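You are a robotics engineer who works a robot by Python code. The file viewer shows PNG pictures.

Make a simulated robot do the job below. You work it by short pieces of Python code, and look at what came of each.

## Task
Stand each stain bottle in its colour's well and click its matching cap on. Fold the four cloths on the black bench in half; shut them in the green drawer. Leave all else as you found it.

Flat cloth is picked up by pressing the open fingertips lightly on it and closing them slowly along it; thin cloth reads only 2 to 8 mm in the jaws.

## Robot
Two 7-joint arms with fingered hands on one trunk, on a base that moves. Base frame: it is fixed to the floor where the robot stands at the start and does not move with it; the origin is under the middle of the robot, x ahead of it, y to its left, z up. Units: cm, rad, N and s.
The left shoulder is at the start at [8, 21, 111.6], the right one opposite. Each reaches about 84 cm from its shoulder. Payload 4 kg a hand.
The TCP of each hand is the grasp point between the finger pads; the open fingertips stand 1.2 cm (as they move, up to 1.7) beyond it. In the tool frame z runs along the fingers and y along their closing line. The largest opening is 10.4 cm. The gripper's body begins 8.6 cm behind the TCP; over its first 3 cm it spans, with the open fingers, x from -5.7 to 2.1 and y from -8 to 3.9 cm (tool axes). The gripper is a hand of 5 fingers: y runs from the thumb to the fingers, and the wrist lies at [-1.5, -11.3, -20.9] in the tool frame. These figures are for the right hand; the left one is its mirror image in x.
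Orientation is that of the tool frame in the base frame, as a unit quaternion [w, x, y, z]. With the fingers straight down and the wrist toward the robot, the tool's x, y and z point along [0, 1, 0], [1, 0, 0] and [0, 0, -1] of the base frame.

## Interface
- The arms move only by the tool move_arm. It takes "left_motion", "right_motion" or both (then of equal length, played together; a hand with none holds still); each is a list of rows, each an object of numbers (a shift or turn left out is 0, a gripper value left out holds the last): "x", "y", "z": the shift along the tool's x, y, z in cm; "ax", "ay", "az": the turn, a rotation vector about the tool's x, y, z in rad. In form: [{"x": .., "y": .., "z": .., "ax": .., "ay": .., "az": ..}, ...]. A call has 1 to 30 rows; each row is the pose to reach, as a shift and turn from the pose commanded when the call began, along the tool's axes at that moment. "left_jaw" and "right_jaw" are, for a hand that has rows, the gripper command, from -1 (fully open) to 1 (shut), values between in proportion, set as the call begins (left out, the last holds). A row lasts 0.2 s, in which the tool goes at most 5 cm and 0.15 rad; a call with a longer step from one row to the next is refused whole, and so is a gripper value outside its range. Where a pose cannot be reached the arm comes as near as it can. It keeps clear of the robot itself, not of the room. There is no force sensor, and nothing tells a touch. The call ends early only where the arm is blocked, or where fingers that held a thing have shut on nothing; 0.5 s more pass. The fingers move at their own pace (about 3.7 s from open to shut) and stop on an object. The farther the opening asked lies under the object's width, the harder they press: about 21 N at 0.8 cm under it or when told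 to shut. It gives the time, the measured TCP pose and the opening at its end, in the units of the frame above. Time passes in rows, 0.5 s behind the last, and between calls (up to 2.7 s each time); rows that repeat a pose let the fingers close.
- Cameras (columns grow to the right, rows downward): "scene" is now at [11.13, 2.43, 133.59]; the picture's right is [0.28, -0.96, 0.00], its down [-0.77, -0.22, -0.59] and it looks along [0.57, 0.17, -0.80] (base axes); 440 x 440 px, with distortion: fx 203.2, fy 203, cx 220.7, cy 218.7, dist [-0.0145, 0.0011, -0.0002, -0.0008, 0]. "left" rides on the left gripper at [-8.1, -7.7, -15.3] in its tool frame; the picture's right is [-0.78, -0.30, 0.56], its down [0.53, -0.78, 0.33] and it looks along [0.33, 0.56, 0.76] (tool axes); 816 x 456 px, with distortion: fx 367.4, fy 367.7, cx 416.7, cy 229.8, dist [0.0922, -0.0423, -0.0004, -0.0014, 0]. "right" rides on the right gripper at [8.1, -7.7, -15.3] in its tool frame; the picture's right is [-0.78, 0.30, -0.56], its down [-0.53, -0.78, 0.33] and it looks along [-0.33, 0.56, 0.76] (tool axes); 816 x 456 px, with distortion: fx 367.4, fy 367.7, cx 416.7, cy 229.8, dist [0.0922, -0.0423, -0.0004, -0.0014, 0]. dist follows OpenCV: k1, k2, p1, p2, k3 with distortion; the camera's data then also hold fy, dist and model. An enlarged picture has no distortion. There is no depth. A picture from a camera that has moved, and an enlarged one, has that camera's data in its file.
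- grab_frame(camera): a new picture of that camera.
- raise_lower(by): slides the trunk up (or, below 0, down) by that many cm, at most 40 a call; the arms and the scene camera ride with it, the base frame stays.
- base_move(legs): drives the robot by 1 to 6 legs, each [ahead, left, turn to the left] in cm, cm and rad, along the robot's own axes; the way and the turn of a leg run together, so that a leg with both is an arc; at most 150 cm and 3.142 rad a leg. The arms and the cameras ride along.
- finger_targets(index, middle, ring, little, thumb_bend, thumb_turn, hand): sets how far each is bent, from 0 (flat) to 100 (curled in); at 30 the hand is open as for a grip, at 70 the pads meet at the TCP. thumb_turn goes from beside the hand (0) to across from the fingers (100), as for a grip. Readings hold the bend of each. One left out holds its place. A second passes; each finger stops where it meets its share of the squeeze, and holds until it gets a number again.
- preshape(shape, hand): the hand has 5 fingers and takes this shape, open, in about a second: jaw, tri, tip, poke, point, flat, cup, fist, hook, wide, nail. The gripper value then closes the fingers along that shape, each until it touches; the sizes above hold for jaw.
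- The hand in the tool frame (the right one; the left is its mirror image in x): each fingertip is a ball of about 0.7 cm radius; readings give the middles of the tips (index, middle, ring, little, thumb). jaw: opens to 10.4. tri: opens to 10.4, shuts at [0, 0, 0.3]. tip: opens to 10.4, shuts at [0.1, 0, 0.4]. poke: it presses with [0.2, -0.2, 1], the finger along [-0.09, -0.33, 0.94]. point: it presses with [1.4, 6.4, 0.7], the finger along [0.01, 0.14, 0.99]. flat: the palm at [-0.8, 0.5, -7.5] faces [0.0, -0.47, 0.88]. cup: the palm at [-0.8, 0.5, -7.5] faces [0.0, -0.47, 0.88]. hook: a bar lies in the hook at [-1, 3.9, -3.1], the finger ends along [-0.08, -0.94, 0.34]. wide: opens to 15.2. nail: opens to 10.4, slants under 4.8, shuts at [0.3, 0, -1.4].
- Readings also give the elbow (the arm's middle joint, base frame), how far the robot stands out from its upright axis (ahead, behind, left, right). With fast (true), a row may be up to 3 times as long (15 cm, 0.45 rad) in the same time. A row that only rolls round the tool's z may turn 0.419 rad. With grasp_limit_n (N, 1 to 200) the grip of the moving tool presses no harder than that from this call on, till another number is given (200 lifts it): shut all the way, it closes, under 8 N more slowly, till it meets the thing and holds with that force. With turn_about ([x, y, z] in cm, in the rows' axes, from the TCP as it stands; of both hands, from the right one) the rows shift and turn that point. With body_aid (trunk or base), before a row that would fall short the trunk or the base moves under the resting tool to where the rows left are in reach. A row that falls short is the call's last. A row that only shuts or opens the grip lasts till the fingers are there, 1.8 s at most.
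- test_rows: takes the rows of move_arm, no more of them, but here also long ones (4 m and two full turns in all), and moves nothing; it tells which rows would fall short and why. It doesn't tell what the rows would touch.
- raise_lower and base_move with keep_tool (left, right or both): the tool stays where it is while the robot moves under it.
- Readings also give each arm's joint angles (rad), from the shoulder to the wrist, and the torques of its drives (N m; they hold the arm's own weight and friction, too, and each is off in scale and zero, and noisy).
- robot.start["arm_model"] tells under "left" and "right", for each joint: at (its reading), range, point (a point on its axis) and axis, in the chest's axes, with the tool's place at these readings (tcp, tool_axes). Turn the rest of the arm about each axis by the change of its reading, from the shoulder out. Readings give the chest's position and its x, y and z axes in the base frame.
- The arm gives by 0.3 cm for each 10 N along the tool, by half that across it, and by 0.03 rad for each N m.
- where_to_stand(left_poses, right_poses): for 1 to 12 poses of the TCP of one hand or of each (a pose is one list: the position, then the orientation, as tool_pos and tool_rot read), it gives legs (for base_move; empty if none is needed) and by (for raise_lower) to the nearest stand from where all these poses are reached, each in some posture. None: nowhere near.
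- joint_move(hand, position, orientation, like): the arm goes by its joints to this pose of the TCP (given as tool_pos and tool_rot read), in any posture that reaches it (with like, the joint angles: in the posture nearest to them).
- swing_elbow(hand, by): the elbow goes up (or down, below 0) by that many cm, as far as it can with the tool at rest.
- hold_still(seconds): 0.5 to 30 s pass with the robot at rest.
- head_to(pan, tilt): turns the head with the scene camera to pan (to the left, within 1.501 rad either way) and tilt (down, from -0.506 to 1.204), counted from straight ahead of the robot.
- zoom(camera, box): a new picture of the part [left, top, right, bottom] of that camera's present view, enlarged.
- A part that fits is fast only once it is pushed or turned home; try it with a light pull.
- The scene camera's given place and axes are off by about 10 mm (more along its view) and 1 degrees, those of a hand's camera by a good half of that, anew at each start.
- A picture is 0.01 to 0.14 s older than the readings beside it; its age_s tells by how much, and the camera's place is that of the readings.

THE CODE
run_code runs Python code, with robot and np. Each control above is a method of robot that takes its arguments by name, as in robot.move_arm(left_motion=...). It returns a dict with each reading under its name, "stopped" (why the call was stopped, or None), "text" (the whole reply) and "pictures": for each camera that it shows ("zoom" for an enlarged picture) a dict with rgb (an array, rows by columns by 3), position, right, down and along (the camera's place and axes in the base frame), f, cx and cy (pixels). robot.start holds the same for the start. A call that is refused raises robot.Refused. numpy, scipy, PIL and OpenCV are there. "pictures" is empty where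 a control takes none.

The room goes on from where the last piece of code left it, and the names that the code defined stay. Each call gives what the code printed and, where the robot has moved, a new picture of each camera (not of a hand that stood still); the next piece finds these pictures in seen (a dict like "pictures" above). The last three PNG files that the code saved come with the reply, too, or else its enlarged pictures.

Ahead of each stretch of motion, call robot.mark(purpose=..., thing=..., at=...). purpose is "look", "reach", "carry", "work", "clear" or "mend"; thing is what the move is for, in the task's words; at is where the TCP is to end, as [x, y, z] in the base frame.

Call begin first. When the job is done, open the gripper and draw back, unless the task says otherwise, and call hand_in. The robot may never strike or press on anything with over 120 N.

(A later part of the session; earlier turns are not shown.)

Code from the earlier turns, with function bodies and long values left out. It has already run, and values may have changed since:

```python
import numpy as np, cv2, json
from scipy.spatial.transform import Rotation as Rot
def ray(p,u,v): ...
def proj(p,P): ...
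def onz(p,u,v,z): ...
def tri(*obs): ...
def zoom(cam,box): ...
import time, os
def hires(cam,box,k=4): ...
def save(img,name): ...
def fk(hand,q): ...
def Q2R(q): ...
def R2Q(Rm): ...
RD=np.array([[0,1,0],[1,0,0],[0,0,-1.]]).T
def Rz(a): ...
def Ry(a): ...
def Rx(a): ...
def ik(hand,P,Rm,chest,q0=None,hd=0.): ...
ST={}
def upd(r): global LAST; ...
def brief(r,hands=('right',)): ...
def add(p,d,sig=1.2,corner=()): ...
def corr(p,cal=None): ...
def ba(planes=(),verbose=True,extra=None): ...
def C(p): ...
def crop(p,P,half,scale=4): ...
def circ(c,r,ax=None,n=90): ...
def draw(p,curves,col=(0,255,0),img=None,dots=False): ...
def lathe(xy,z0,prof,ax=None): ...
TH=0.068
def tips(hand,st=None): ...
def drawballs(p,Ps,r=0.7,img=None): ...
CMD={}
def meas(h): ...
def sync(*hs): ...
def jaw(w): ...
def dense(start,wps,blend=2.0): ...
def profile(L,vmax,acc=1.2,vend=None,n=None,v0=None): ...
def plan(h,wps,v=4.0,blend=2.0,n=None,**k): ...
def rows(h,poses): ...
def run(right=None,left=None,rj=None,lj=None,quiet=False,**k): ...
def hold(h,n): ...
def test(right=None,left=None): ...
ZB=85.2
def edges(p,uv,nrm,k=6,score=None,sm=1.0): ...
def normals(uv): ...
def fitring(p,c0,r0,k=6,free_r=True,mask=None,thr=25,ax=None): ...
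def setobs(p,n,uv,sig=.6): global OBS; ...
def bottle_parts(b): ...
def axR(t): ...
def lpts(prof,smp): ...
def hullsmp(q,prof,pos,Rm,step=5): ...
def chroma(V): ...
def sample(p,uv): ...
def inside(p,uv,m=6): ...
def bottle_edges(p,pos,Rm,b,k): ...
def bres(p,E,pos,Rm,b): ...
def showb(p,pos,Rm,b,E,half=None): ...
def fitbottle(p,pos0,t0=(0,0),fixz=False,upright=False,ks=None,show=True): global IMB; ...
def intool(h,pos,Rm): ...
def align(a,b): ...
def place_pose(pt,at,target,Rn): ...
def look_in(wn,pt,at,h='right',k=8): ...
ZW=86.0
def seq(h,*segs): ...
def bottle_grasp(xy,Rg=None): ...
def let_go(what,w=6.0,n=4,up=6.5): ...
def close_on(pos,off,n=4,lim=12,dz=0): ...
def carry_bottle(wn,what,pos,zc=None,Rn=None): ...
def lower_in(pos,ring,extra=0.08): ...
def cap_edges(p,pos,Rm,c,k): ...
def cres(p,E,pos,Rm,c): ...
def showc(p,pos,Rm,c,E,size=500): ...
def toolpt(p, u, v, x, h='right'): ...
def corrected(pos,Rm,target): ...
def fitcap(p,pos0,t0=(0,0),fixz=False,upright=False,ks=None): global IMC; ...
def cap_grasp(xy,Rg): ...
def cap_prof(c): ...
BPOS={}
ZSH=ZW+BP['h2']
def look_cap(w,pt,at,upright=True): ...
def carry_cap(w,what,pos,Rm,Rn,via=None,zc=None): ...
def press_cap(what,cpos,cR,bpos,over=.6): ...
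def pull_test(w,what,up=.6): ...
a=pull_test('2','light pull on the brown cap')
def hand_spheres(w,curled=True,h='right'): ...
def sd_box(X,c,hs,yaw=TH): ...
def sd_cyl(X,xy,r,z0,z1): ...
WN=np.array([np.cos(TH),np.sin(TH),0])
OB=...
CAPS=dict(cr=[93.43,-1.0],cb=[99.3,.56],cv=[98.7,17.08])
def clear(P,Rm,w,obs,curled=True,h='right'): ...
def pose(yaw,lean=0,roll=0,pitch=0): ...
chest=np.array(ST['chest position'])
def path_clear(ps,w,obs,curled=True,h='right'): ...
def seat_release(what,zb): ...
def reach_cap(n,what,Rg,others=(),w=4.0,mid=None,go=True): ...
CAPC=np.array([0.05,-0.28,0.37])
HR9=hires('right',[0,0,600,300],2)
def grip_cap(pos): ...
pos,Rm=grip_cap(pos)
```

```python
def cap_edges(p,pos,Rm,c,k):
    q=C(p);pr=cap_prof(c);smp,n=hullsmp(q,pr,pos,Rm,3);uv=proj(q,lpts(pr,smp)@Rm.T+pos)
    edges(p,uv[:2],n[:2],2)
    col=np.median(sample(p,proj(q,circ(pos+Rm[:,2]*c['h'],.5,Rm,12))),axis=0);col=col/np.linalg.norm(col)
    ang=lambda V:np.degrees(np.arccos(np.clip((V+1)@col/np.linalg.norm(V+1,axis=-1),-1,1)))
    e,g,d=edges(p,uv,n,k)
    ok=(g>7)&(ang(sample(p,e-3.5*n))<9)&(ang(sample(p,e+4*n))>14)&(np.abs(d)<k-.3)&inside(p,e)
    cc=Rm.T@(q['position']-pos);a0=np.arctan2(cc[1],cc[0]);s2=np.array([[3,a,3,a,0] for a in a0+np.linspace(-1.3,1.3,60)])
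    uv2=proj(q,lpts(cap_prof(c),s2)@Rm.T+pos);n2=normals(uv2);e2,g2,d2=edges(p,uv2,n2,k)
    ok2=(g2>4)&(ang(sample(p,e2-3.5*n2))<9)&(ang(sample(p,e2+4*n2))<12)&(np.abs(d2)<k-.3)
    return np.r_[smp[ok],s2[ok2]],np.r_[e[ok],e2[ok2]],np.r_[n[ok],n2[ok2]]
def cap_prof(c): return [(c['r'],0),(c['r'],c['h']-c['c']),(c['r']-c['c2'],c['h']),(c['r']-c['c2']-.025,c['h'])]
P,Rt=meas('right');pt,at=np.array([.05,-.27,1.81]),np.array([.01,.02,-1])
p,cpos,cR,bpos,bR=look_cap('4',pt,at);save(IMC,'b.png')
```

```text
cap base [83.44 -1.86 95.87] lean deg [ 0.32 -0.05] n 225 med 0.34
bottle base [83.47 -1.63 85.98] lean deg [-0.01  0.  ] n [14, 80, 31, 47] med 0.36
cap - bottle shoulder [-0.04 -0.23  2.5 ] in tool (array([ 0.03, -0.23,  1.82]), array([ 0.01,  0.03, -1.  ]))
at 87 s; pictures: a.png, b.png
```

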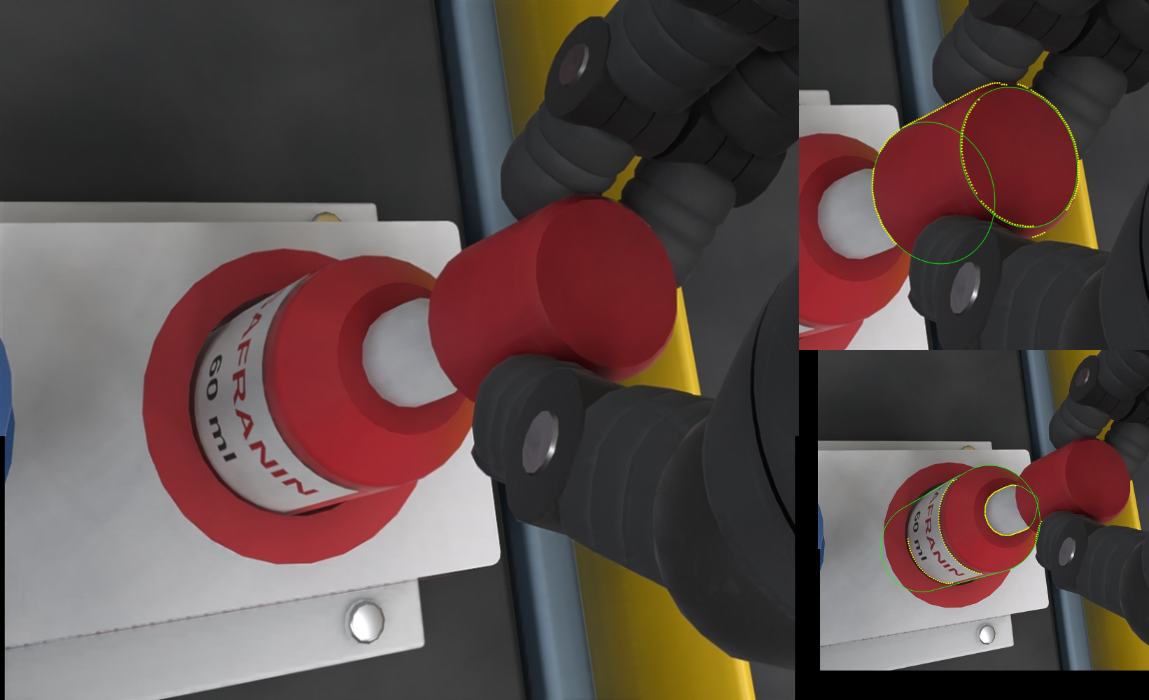

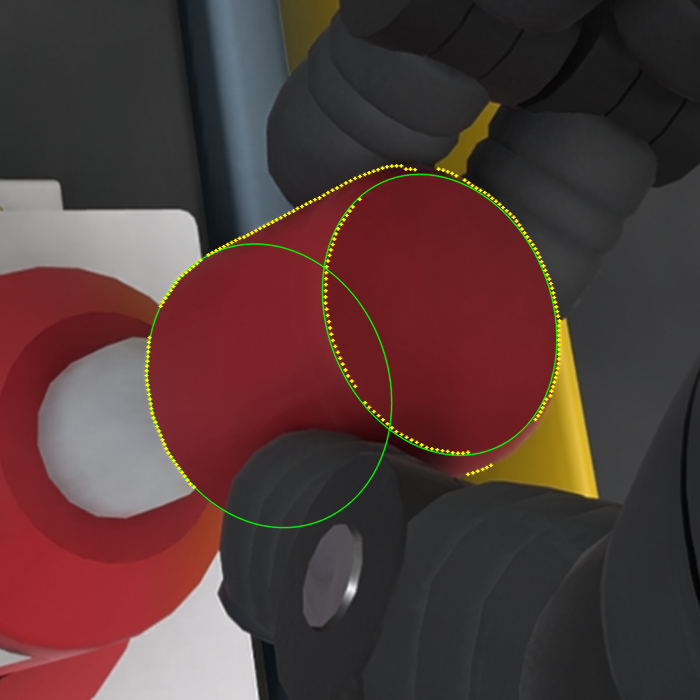

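```python
pt,at=intool('right',cpos,cR);BPOS['4']=np.r_[bpos[:2],ZW]
T=press_cap('press the red cap home on the safranin bottle',cpos,cR,bpos,over=.65)
p,cpos,cR,bpos,bR=look_cap('4',pt-[0,0,.1],at);os.replace('a.png','b.png')
a=pull_test('4','light pull on the red cap')
```

```text
right err [-0.07 -0.06  0.57] [-0.06 -0.25 -0.14] rows 9
t 89.3 stopped None base [28.93, 30.35, 0.062] chest [28.68, 30.24, 131.61]
right [83.63, -1.72, 95.15] [0.011, 0.849, 0.528, 0.015] w 1.49 bend [65.0, 65.0, 100.0, 100.0, 63.0, 100.0] 
  tips [[0.88, 1.42, 0.44], [-0.85, 1.41, 0.47], [-2.57, -0.39, -6.59], [-3.75, -0.57, -7.12], [-0.01, -1.58, 0.28]] 
  q [-0.534, 0.579, 1.155, 1.621, -0.401, -1.171, -0.199] elbow [49.9, 20.0, 106.1] tau [0.45, 5.89, -0.98, 1.04, -0.12, -0.33, -0.1]
cap base [83.44 -1.53 93.48] lean deg [ 0.16 -0.32] n 161 med 0.3
bottle base [83.48 -1.62 85.91] lean deg [0.   0.01] n [2, 0, 34, 47] med 0.28
cap - bottle shoulder [-0.03  0.09  0.17] in tool (array([ 0.07, -0.31,  1.66]), array([ 0.01,  0.04, -1.  ]))
right err [-0.08  0.01 -0.04] [0.01 0.07 0.02] rows 3
t 90.3 stopped None base [28.93, 30.35, 0.062] chest [28.82, 30.18, 131.59]
right [83.62, -1.65, 95.79] [0.009, 0.848, 0.529, 0.013] w 1.46 bend [64.0, 65.0, 100.0, 100.0, 63.0, 100.0] 
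  tips [[0.88, 1.42, 0.44], [-0.85, 1.41, 0.47], [-2.57, -0.39, -6.59], [-3.75, -0.57, -7.12], [-0.01, -1.58, 0.28]] 
  q [-0.529, 0.593, 1.145, 1.637, -0.412, -1.201, -0.204] elbow [50.2, 20.1, 106.3] tau [0.64, 9.23, -2.93, 4.51, 0.19, 0.97, 0.02]
bottle base [83.45 -1.5  86.76] lean deg [-0.22  0.77] n [1, 0, 46, 47] med 0.1
at 90 s; pictures: scene, right, b.png, a.png
```

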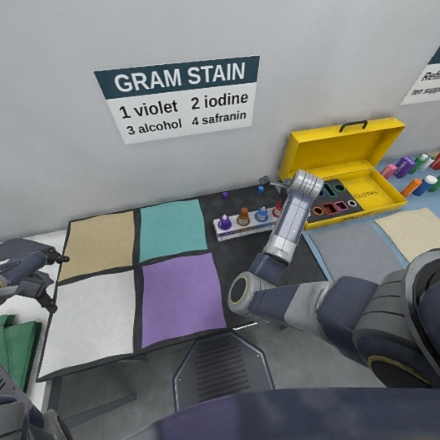

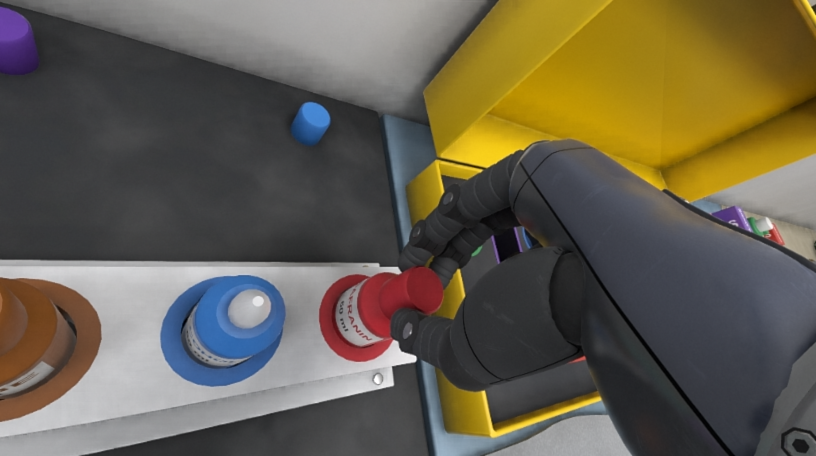

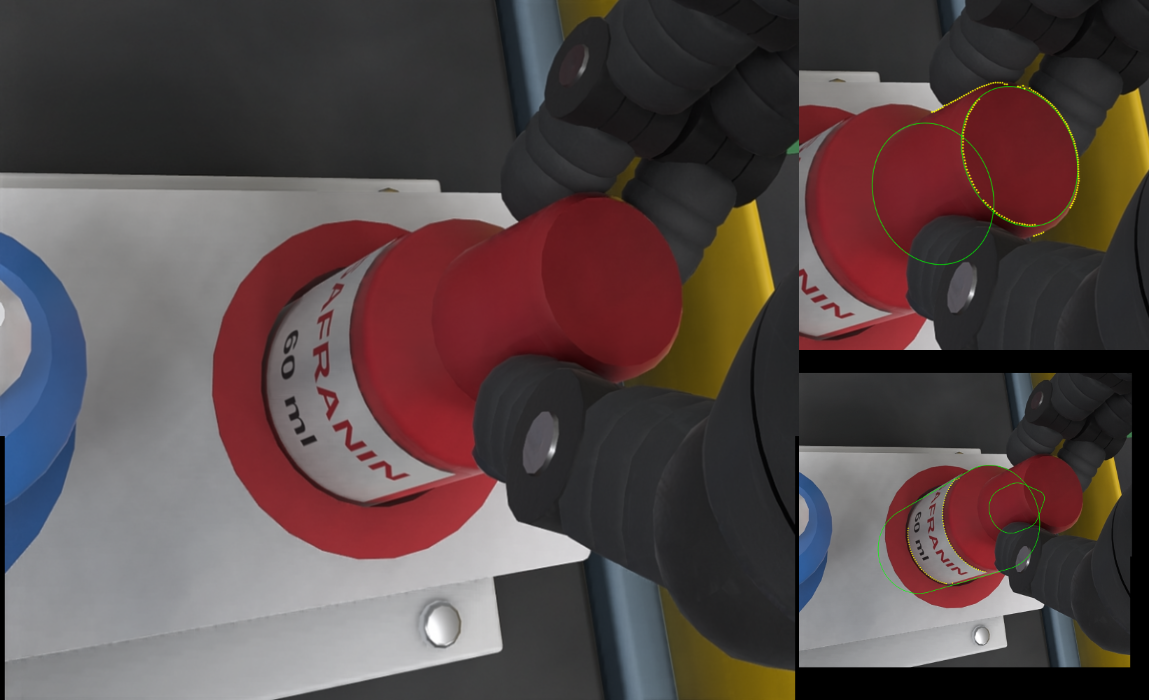

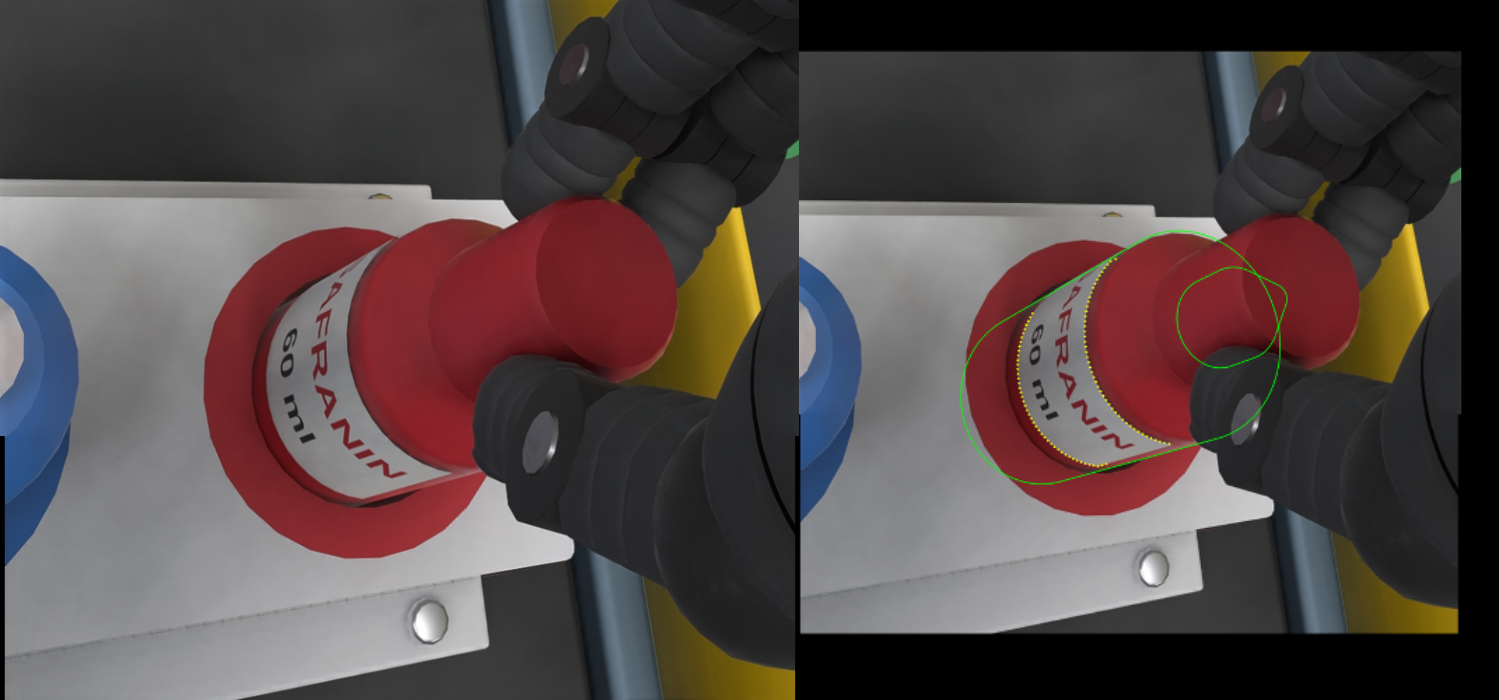

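```python
CAPS['cb']=[99.32,.62];CAPS['cv']=[98.72,17.12]
def reach_cap2(n,what,Rg,w=4.0,go=True):
    G,Rg=cap_grasp(CAPS[n],Rg);G=G+np.array([.03,.03,0])
    ps=plan('right',[(np.r_[G[:2]-[5,0],99.5],Rg),(G+[-.2,0,5],Rg),(G,Rg)],v=3.2,blend=3,v0=1.2)
    c=path_clear(ps,w,OB);print(c);t=test(ps)
    if not go:return ps
    assert min(c.values())>.3 and 'every row is in reach' in t['text']
    robot.mark(purpose='reach',thing=what,at=G.tolist())
    run(ps,rj=jaw(w))
    p=hires('right',[330,220,470,400],4);pos,Rm=fitcap(p,np.r_[CAPS[n],ZB],upright=True);print(intool('right',pos+[0,0,1.45],Rm));save(np.hstack([cv2.resize(p['rgb'],(int(p['rgb'].shape[1]*700/p['rgb'].shape[0]),700)),IMC]),'a.png')
    return pos
seat_release('capped safranin bottle',86.58)
pos=reach_cap2('cb','blue (alcohol) cap',pose(-55,12))
```

```text
right err [-0.09 -0.08  0.08] [ 0.01  0.07 -0.14] rows 2
right err [-0.05 -0.08 -0.02] [ 0.01  0.07 -0.14] rows 7
{'wall': 1.2, 'bench': 0.5, 'b4': 2.4}
every row is in reach
right fingertips at the last pose, as now bent (base frame): [[101.8, -1.3, 87.1], [100.5, -2.4, 86.8], [95.9, -0.8, 91.9], [94.7, -1.4, 92.3], [97.6, 2.6, 86.4]]
right err [-0.04 -0.06 -0.07] [0.06 0.11 0.24] rows 11
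t 97.0 stopped None base [28.93, 30.35, 0.062] chest [28.9, 30.18, 131.58]
right [99.37, 0.34, 86.97] [0.027, 0.937, 0.333, 0.1] w 4.01 bend [54.0, 55.0, 95.0, 96.0, 54.0, 100.0] 
  tips [[0.77, 2.74, 0.43], [-0.85, 2.71, 0.39], [-2.48, -0.7, -5.52], [-3.69, -0.91, -6.19], [0.03, -2.67, 0.23]] 
  q [-0.22, 0.866, 0.965, 0.688, -1.176, -0.663, 0.939] elbow [58.6, 17.3, 111.3] tau [-0.03, 13.82, -2.24, 4.54, -0.29, 0.81, -0.04]
cap base [99.33  0.7  85.25] lean deg [ 0.04 -0.03] n 298 med 0.23
(array([ 0.15, -0.34,  0.26]), array([ 0.17,  0.12, -0.98]))
at 97 s; pictures: scene, right, a.png
```

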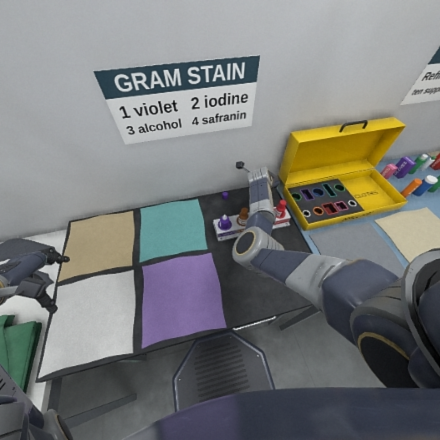

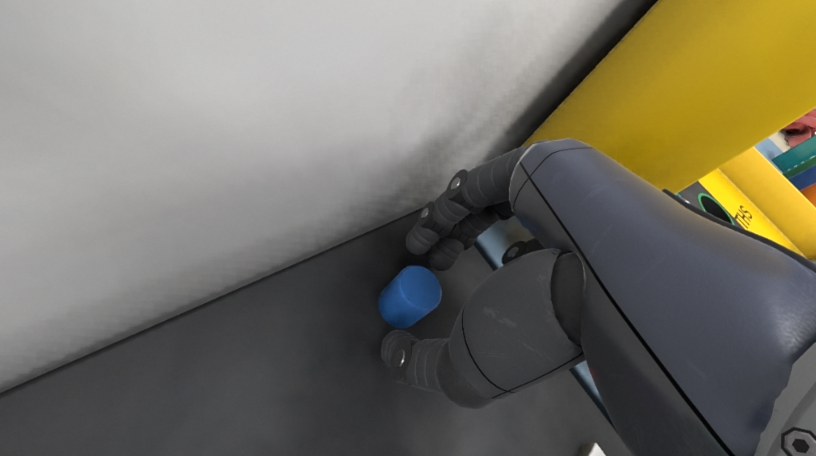

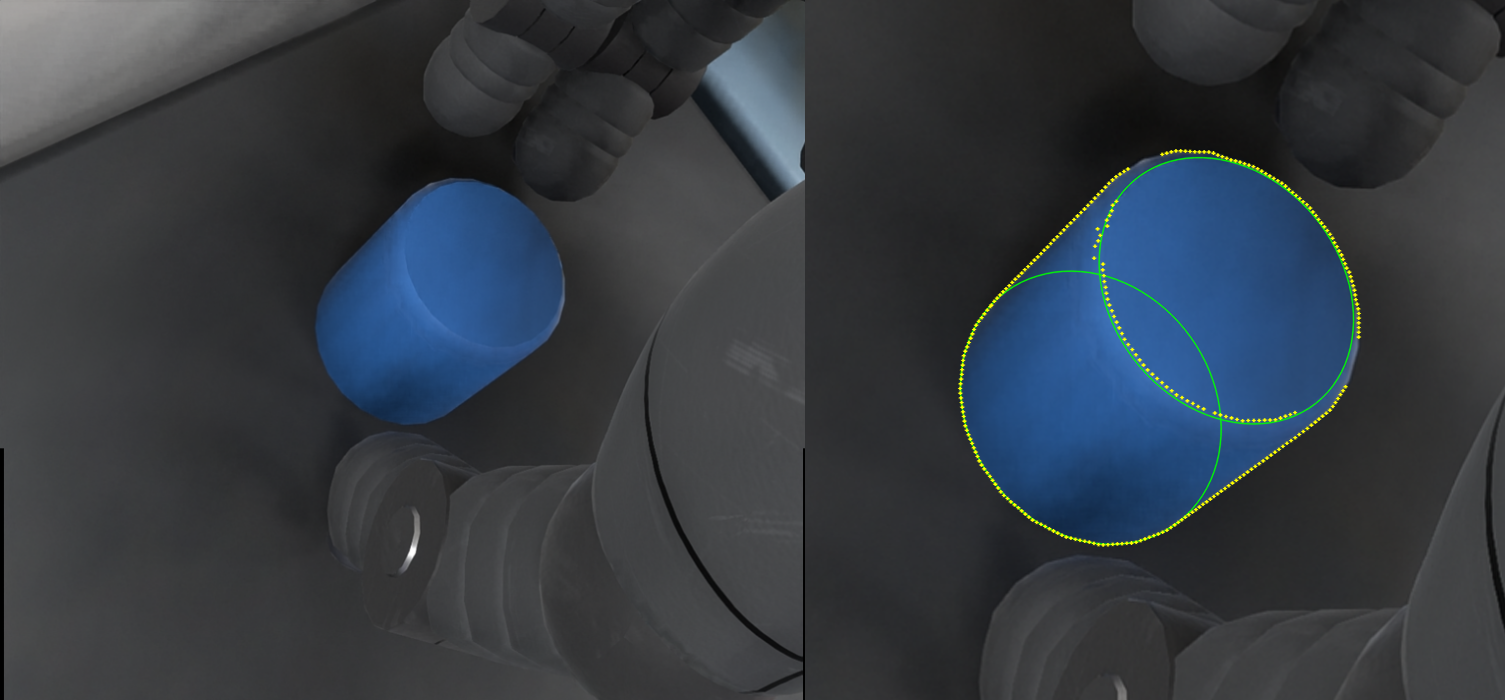

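```python
pos,Rm=grip_cap(pos)
assert Rm[2,2]>np.cos(.25)
pt,at=intool('right',pos,Rm);Rn=pose(-55,12)
T=place_pose(pt,at,np.r_[BPOS['3'][:2],ZSH-.2],Rn);print(clear(*T,4.2,{k:v for k,v in OB.items() if k!='b3'}))
p0,R0=CMD['right']
p,cpos,cR,bpos,bR=carry_cap('3','blue cap to the alcohol bottle',pos,Rm,Rn,via=[(p0+[-.4,0,4],R0),(np.r_[p0[:2]-[5,-1],100],R0)],zc=100)
```

```text
right err [-0.03 -0.03 -0.06] [0.06 0.11 0.24] rows 4
t 98.3 stopped None base [28.93, 30.35, 0.062] chest [28.89, 30.18, 131.58]
right [99.4, 0.47, 86.98] [0.027, 0.937, 0.333, 0.1] w 1.7 bend [65.0, 66.0, 96.0, 97.0, 61.0, 100.0] 
  tips [[0.91, 1.37, 0.39], [-0.91, 1.2, 0.35], [-2.48, -0.69, -5.64], [-3.63, -0.84, -6.28], [-0.01, -1.82, 0.32]] 
  q [-0.222, 0.866, 0.965, 0.686, -1.178, -0.665, 0.944] elbow [58.6, 17.4, 111.3] tau [0.3, 13.85, -2.4, 4.13, -0.46, 0.81, 0.05]
cap base [99.29  0.82 85.27] lean deg [-2.08  1.09] n 242 med 0.36
(array([-0.15, -0.54,  1.66]), array([ 0.15,  0.08, -0.98]))
{'wall': 16.9, 'bench': 8.5, 'rack': 4.5, 'lid': 14.7, 'kit': 11.8, 'b1': 9.8, 'b2': 3.0, 'b4': 1.4}
right err [-0.05 -0.04 -0.04] [ 0.28 -0.01 -0.05] rows 11
t 101.0 stopped None base [28.93, 30.35, 0.062] chest [28.82, 30.21, 131.62]
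right [83.16, 5.18, 97.55] [0.01, 0.94, 0.33, 0.087] w 1.37 bend [65.0, 67.0, 100.0, 100.0, 61.0, 100.0] 
  tips [[0.91, 1.37, 0.39], [-0.91, 1.2, 0.35], [-2.46, -0.47, -6.55], [-3.7, -0.64, -7.04], [0.13, -1.77, 0.31]] 
  q [-0.911, 0.623, 1.253, 1.703, -0.833, -1.157, 0.546] elbow [45.9, 24.7, 106.9] tau [0.66, 8.1, -3.3, 4.52, -0.35, 0.84, -0.04]
cap base [83.07  5.55 95.83] lean deg [-1.37 -1.4 ] n 218 med 0.24
bottle base [83.05  5.79 86.08] lean deg [0.   0.02] n [3, 66, 19, 41] med 0.37
cap - bottle shoulder [ 0.02 -0.24  2.35] in tool (array([-0.11, -0.48,  1.69]), array([ 0.12,  0.08, -0.99]))
at 101 s; pictures: scene, right, b.png, a.png
```

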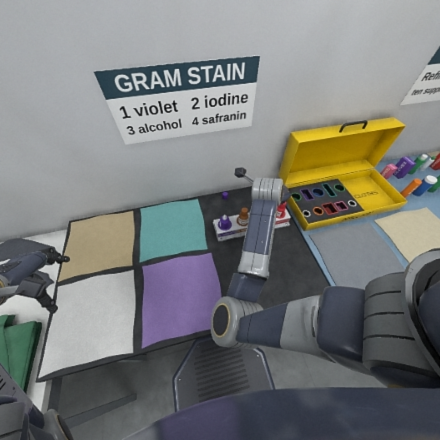

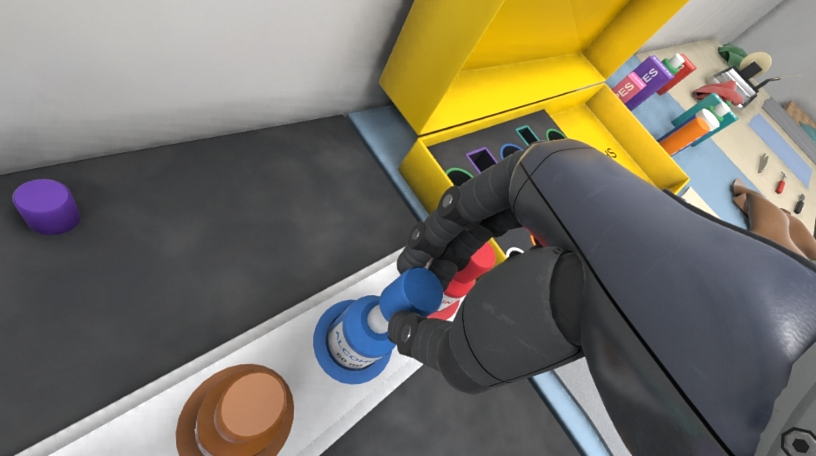

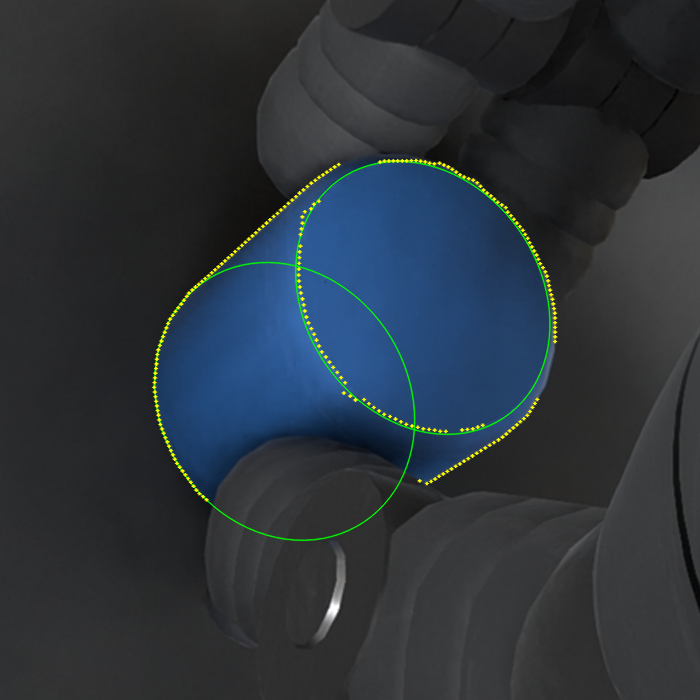

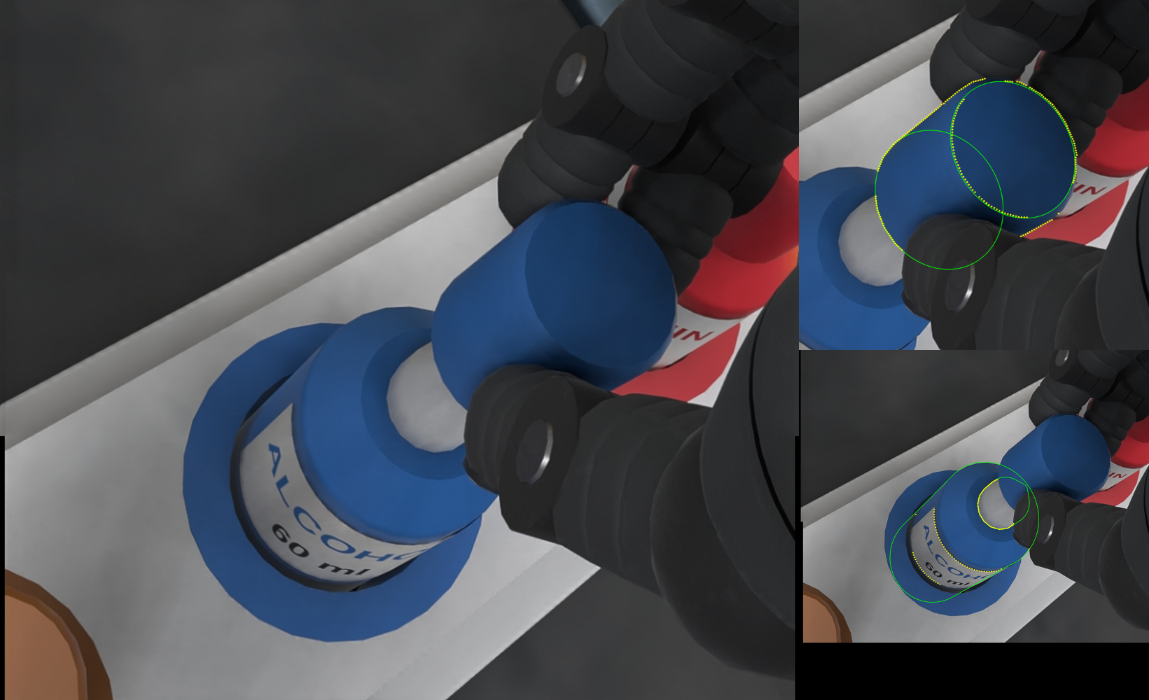

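```python
bpos,bR=fitbottle(p,np.r_[bpos[:2],ZW],upright=True,fixz=True,ks=[6,4,4])
pt,at=intool('right',cpos,cR);BPOS['3']=np.r_[bpos[:2],ZW]
T=press_cap('press the blue cap home on the alcohol bottle',cpos,cR,bpos,over=.65)
p,cpos,cR,bpos,bR=look_cap('3',pt-[0,0,.1],at);os.replace('a.png','b.png')
a=pull_test('3','light pull on the blue cap')
```

```text
bottle base [83.05  5.76 86.  ] lean deg [0.01 0.  ] n [3, 66, 19, 41] med 0.41
right err [-0.04  0.01  0.52] [ 0.02 -0.49  0.05] rows 9
t 103.1 stopped None base [28.93, 30.35, 0.062] chest [28.67, 30.28, 131.63]
right [83.2, 5.48, 95.03] [0.021, 0.94, 0.332, 0.075] w 1.39 bend [66.0, 67.0, 100.0, 100.0, 61.0, 100.0] 
  tips [[0.91, 1.37, 0.39], [-0.91, 1.2, 0.35], [-2.46, -0.47, -6.55], [-3.7, -0.64, -7.04], [-0.02, -1.86, 0.28]] 
  q [-0.93, 0.579, 1.262, 1.637, -0.857, -1.108, 0.618] elbow [45.0, 24.0, 106.2] tau [0.7, 5.55, -0.54, 0.44, -0.08, -0.73, -0.1]
cap base [83.05  5.78 93.41] lean deg [-0.22 -0.19] n 170 med 0.36
bottle base [83.04  5.65 85.72] lean deg [0.01 0.  ] n [3, 0, 29, 39] med 0.27
cap - bottle shoulder [0.   0.13 0.29] in tool (array([-0.13, -0.48,  1.58]), array([ 0.12,  0.09, -0.99]))
right err [-0.09 -0.04 -0.08] [ 0.34 -0.02  0.07] rows 3
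t 104.2 stopped None base [28.93, 30.35, 0.062] chest [28.82, 30.21, 131.61]
right [83.15, 5.43, 95.63] [0.017, 0.94, 0.332, 0.072] w 1.37 bend [66.0, 66.0, 100.0, 100.0, 62.0, 100.0] 
  tips [[0.91, 1.37, 0.39], [-0.91, 1.2, 0.35], [-2.46, -0.47, -6.55], [-3.7, -0.64, -7.04], [-0.02, -1.86, 0.28]] 
  q [-0.923, 0.593, 1.251, 1.653, -0.86, -1.133, 0.599] elbow [45.3, 24.2, 106.4] tau [0.51, 7.9, -3.52, 4.84, -0.5, 0.94, -0.01]
bottle base [83.    5.63 86.24] lean deg [-0.07 -0.18] n [8, 0, 42, 38] med 0.34
at 104 s; pictures: scene, right, b.png, a.png
```

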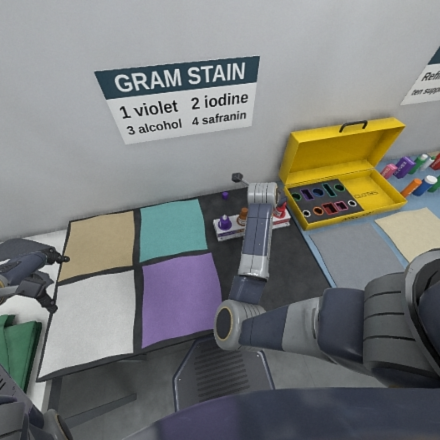

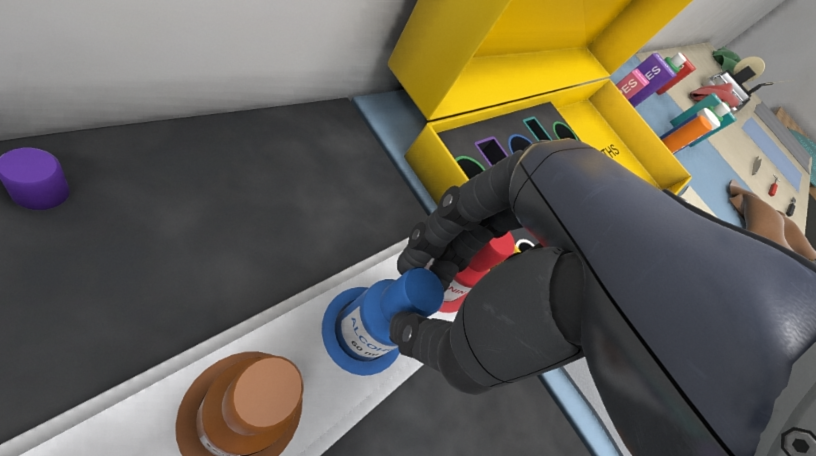

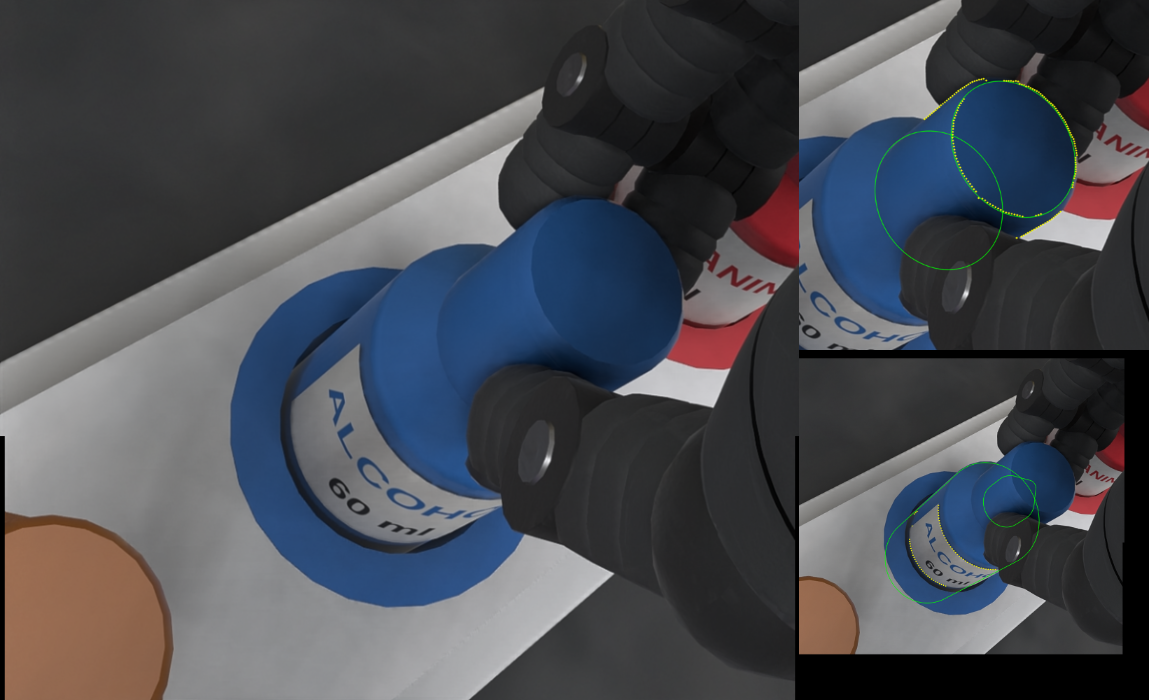

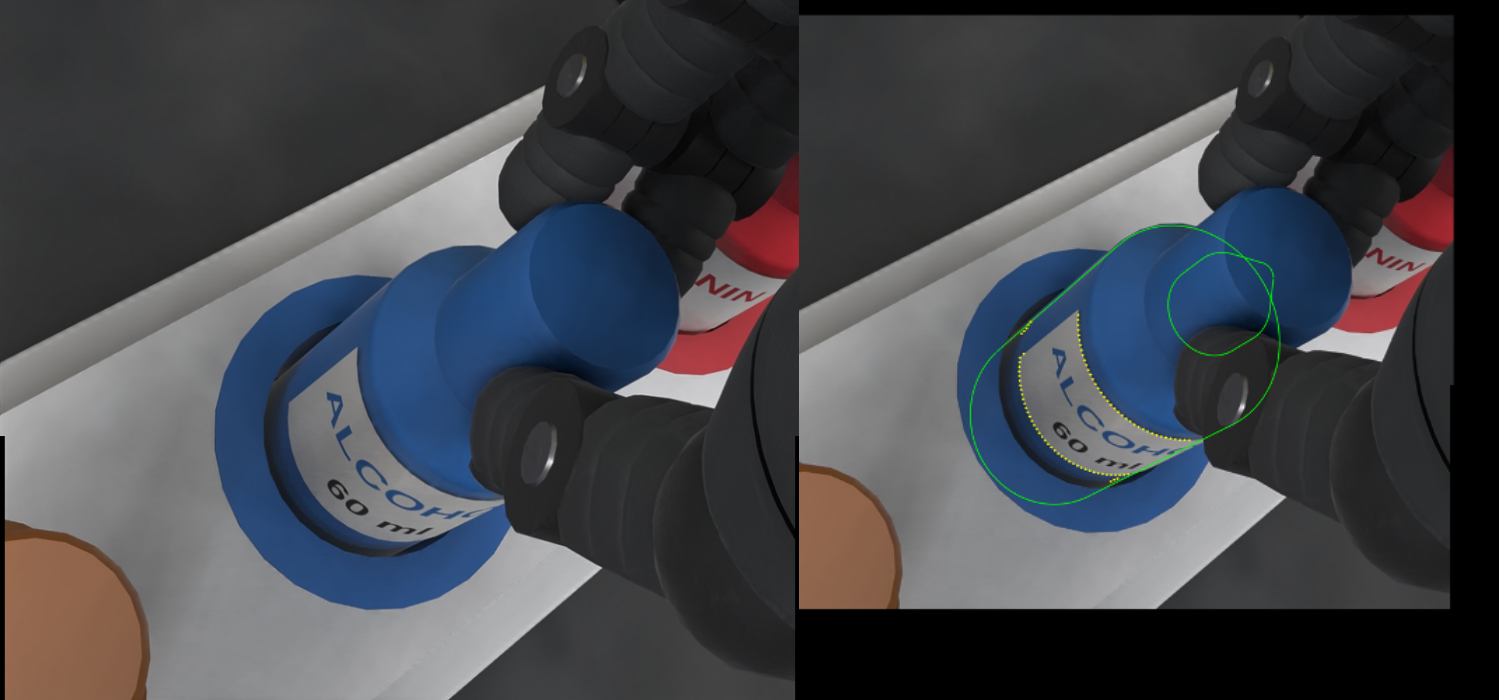

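```python
seat_release('capped alcohol bottle',86.52)
pos=reach_cap2('cv','violet cap',pose(-62,16))
```

```text
right err [-0.1  -0.04  0.02] [ 0.23 -0.06  0.07] rows 2
right err [-0.09 -0.04  0.  ] [ 0.23 -0.06  0.07] rows 7
{'wall': 1.2, 'bench': 0.5, 'b2': 2.8, 'b3': 2.7}
every row is in reach
right fingertips at the last pose, as now bent (base frame): [[100.9, 14.9, 87.2], [99.5, 14.0, 86.8], [94.8, 16.0, 91.6], [93.6, 15.5, 92.0], [97.3, 19.3, 86.4]]
right err [-0.06 -0.01  0.06] [ 0.07 -0.21  0.  ] rows 12
t 111.2 stopped None base [28.93, 30.35, 0.062] chest [28.89, 30.23, 131.56]
right [98.69, 16.87, 87.09] [0.029, 0.952, 0.272, 0.138] w 4.1 bend [55.0, 54.0, 95.0, 96.0, 54.0, 100.0] 
  tips [[0.88, 2.66, 0.36], [-0.89, 2.75, 0.4], [-2.49, -0.7, -5.49], [-3.7, -0.73, -6.11], [-0.09, -2.78, 0.27]] 
  q [-0.494, 0.899, 0.874, 0.553, -1.473, -0.887, 1.614] elbow [56.3, 22.9, 111.9] tau [0.13, 14.58, -1.88, 4.32, -0.71, 0.22, -0.03]
cap base [98.83 17.17 85.16] lean deg [ 0.03 -0.01] n 271 med 0.29
(array([ 0.15, -0.25,  0.5 ]), array([ 0.25,  0.13, -0.96]))
at 111 s; pictures: scene, right, a.png
```

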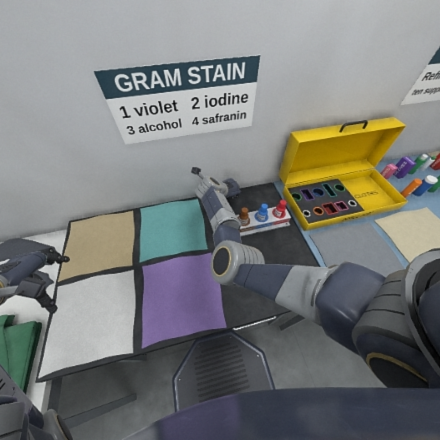

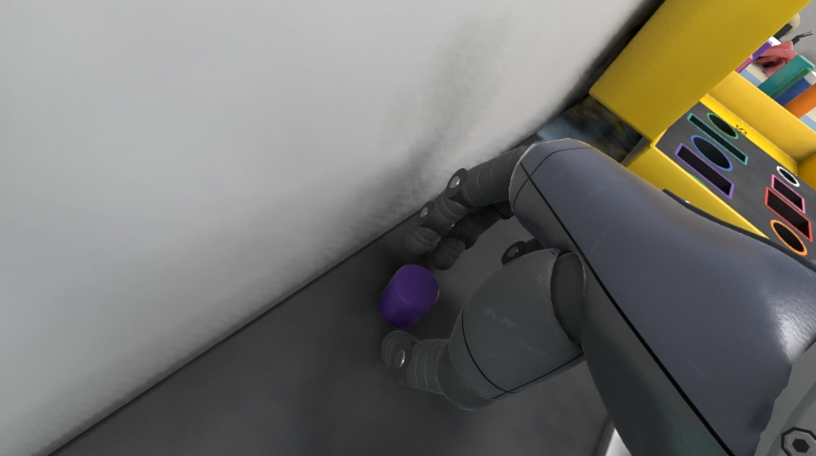

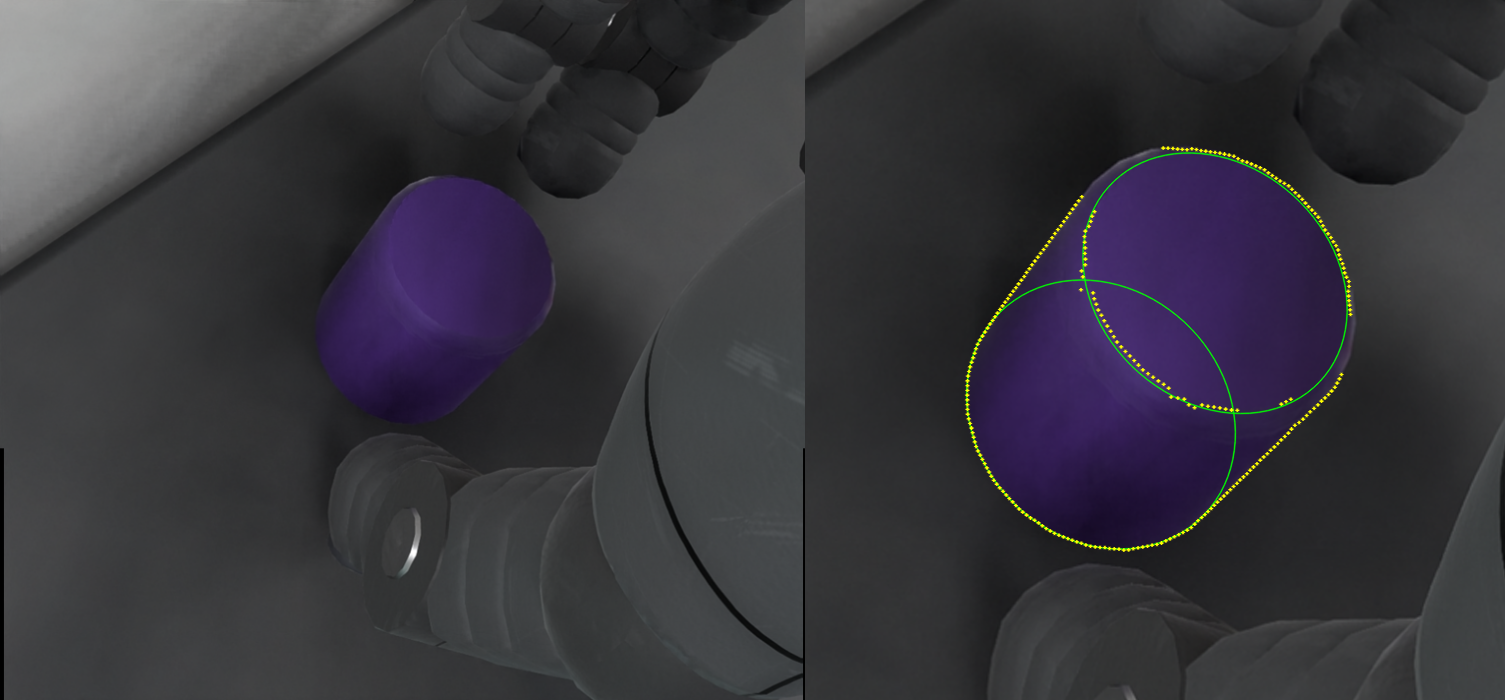

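```python
close_on(pos+[0,0,1.45],CAPC,n=4,lim=200,dz=-.08)
p=hires('right',[330,220,470,400],4);pos,Rm=fitcap(p,pos);print(intool('right',pos,Rm));save(IMC,'b.png')
assert Rm[2,2]>np.cos(.3)
pt,at=intool('right',pos,Rm)
for dy in(0,20,30,45,62):
    Rn=Rz(np.radians(dy))@pose(-62,16);T=place_pose(pt,at,np.r_[BPOS['1'][:2],ZSH-.2],Rn);q,e,pts=ik('right',*T,chest,ST['right_joint angles'],.062)
    print(dy,clear(*T,4.2,{k:OB[k] for k in('b2','b3')}),q,pts[3])
```

```text
right err [-0.02 -0.02  0.07] [ 0.07 -0.21  0.  ] rows 4
t 112.6 stopped None base [28.93, 30.35, 0.062] chest [28.88, 30.23, 131.56]
right [98.87, 16.89, 87.02] [0.029, 0.952, 0.272, 0.138] w 1.73 bend [65.0, 66.0, 96.0, 96.0, 61.0, 100.0] 
  tips [[0.77, 1.32, 0.38], [-0.95, 1.39, 0.4], [-2.52, -0.7, -5.62], [-3.69, -0.83, -6.26], [-0.08, -1.85, 0.34]] 
  q [-0.483, 0.906, 0.867, 0.534, -1.48, -0.885, 1.625] elbow [56.6, 22.7, 112.0] tau [0.3, 14.27, -2.08, 4.01, -0.77, 0.27, 0.03]
cap base [98.75 17.26 85.21] lean deg [-0.57  0.08] n 224 med 0.39
(array([-0.35, -0.61,  1.71]), array([ 0.24,  0.12, -0.96]))
0 {'b2': 1.3, 'b3': 8.2} [-1.15  0.5   0.94  1.51 -1.08 -1.34  1.33] [ 41.23  22.82 104.75]
20 {'b2': 2.0, 'b3': 8.5} [-0.96  0.28  0.69  1.66 -0.7  -1.25  1.04] [ 40.53  16.24 102.35]
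30 {'b2': 1.5, 'b3': 7.9} [-0.86  0.22  0.63  1.71 -0.52 -1.18  0.85] [ 40.14  14.43 101.97]
45 {'b2': 0.9, 'b3': 7.5} [-0.72  0.19  0.59  1.75 -0.22 -1.1   0.48] [ 39.99  13.24 101.79]
62 {'b2': 1.0, 'b3': 7.6} [-0.58  0.22  0.61  1.72  0.12 -1.13  0.  ] [ 41.17  13.51 101.93]
at 113 s; pictures: scene, right, b.png
```

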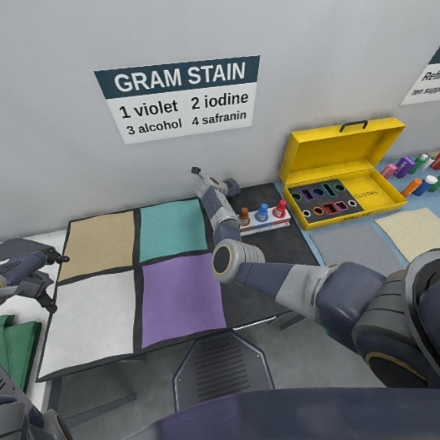

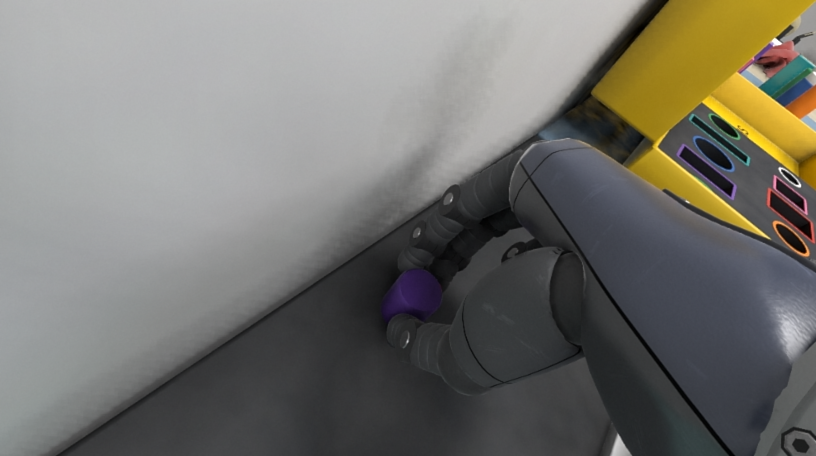

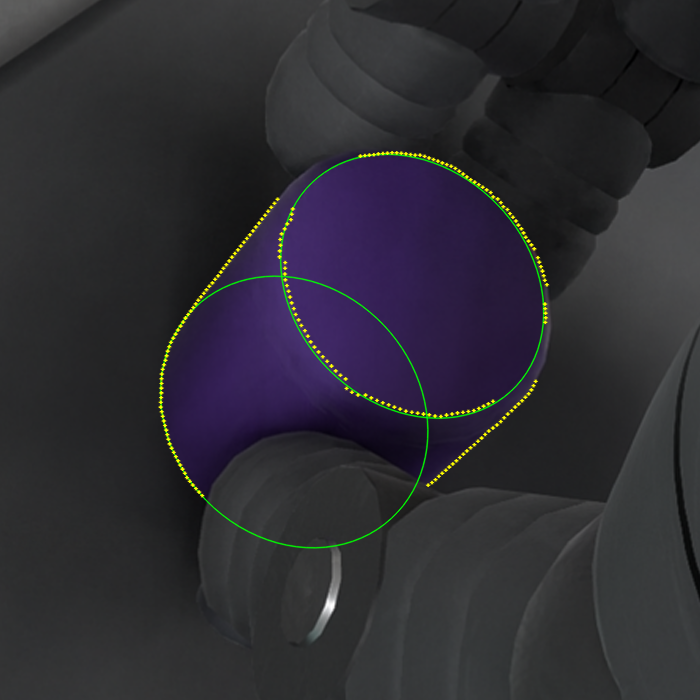

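```python
p0,R0=CMD['right'];Rn=Rz(np.radians(22))@pose(-62,16)
p,cpos,cR,bpos,bR=carry_cap('1','violet cap to the violet bottle',pos,Rm,Rn,via=[(p0+[-.5,0,4],R0),(np.r_[p0[:2]-[6,-1],100],R0)],zc=100)
```

```text
right err [-0.08 -0.07  0.04] [-0.02 -0.26  0.17] rows 11
t 115.4 stopped None base [28.93, 30.35, 0.062] chest [28.78, 30.25, 131.56]
right [82.14, 20.2, 97.74] [0.002, 0.882, 0.45, 0.138] w 1.34 bend [65.0, 66.0, 100.0, 100.0, 62.0, 100.0] 
  tips [[0.91, 1.37, 0.4], [-1.04, 1.19, 0.38], [-2.47, -0.48, -6.61], [-3.73, -0.57, -7.13], [0.14, -1.69, 0.23]] 
  q [-1.297, 0.518, 1.227, 1.738, -0.81, -1.133, 0.738] elbow [39.0, 24.0, 105.2] tau [0.83, 7.02, -2.64, 4.41, -0.44, 1.07, 0.03]
cap base [82.02 20.42 95.91] lean deg [-1.61  0.49] n 223 med 0.54
bottle base [81.96 20.68 85.98] lean deg [-0. -0.] n [17, 61, 22, 6] med 0.32
cap - bottle shoulder [ 0.07 -0.26  2.52] in tool (array([-0.34, -0.46,  1.76]), array([ 0.23,  0.1 , -0.97]))
at 115 s; pictures: scene, right, a.png
```

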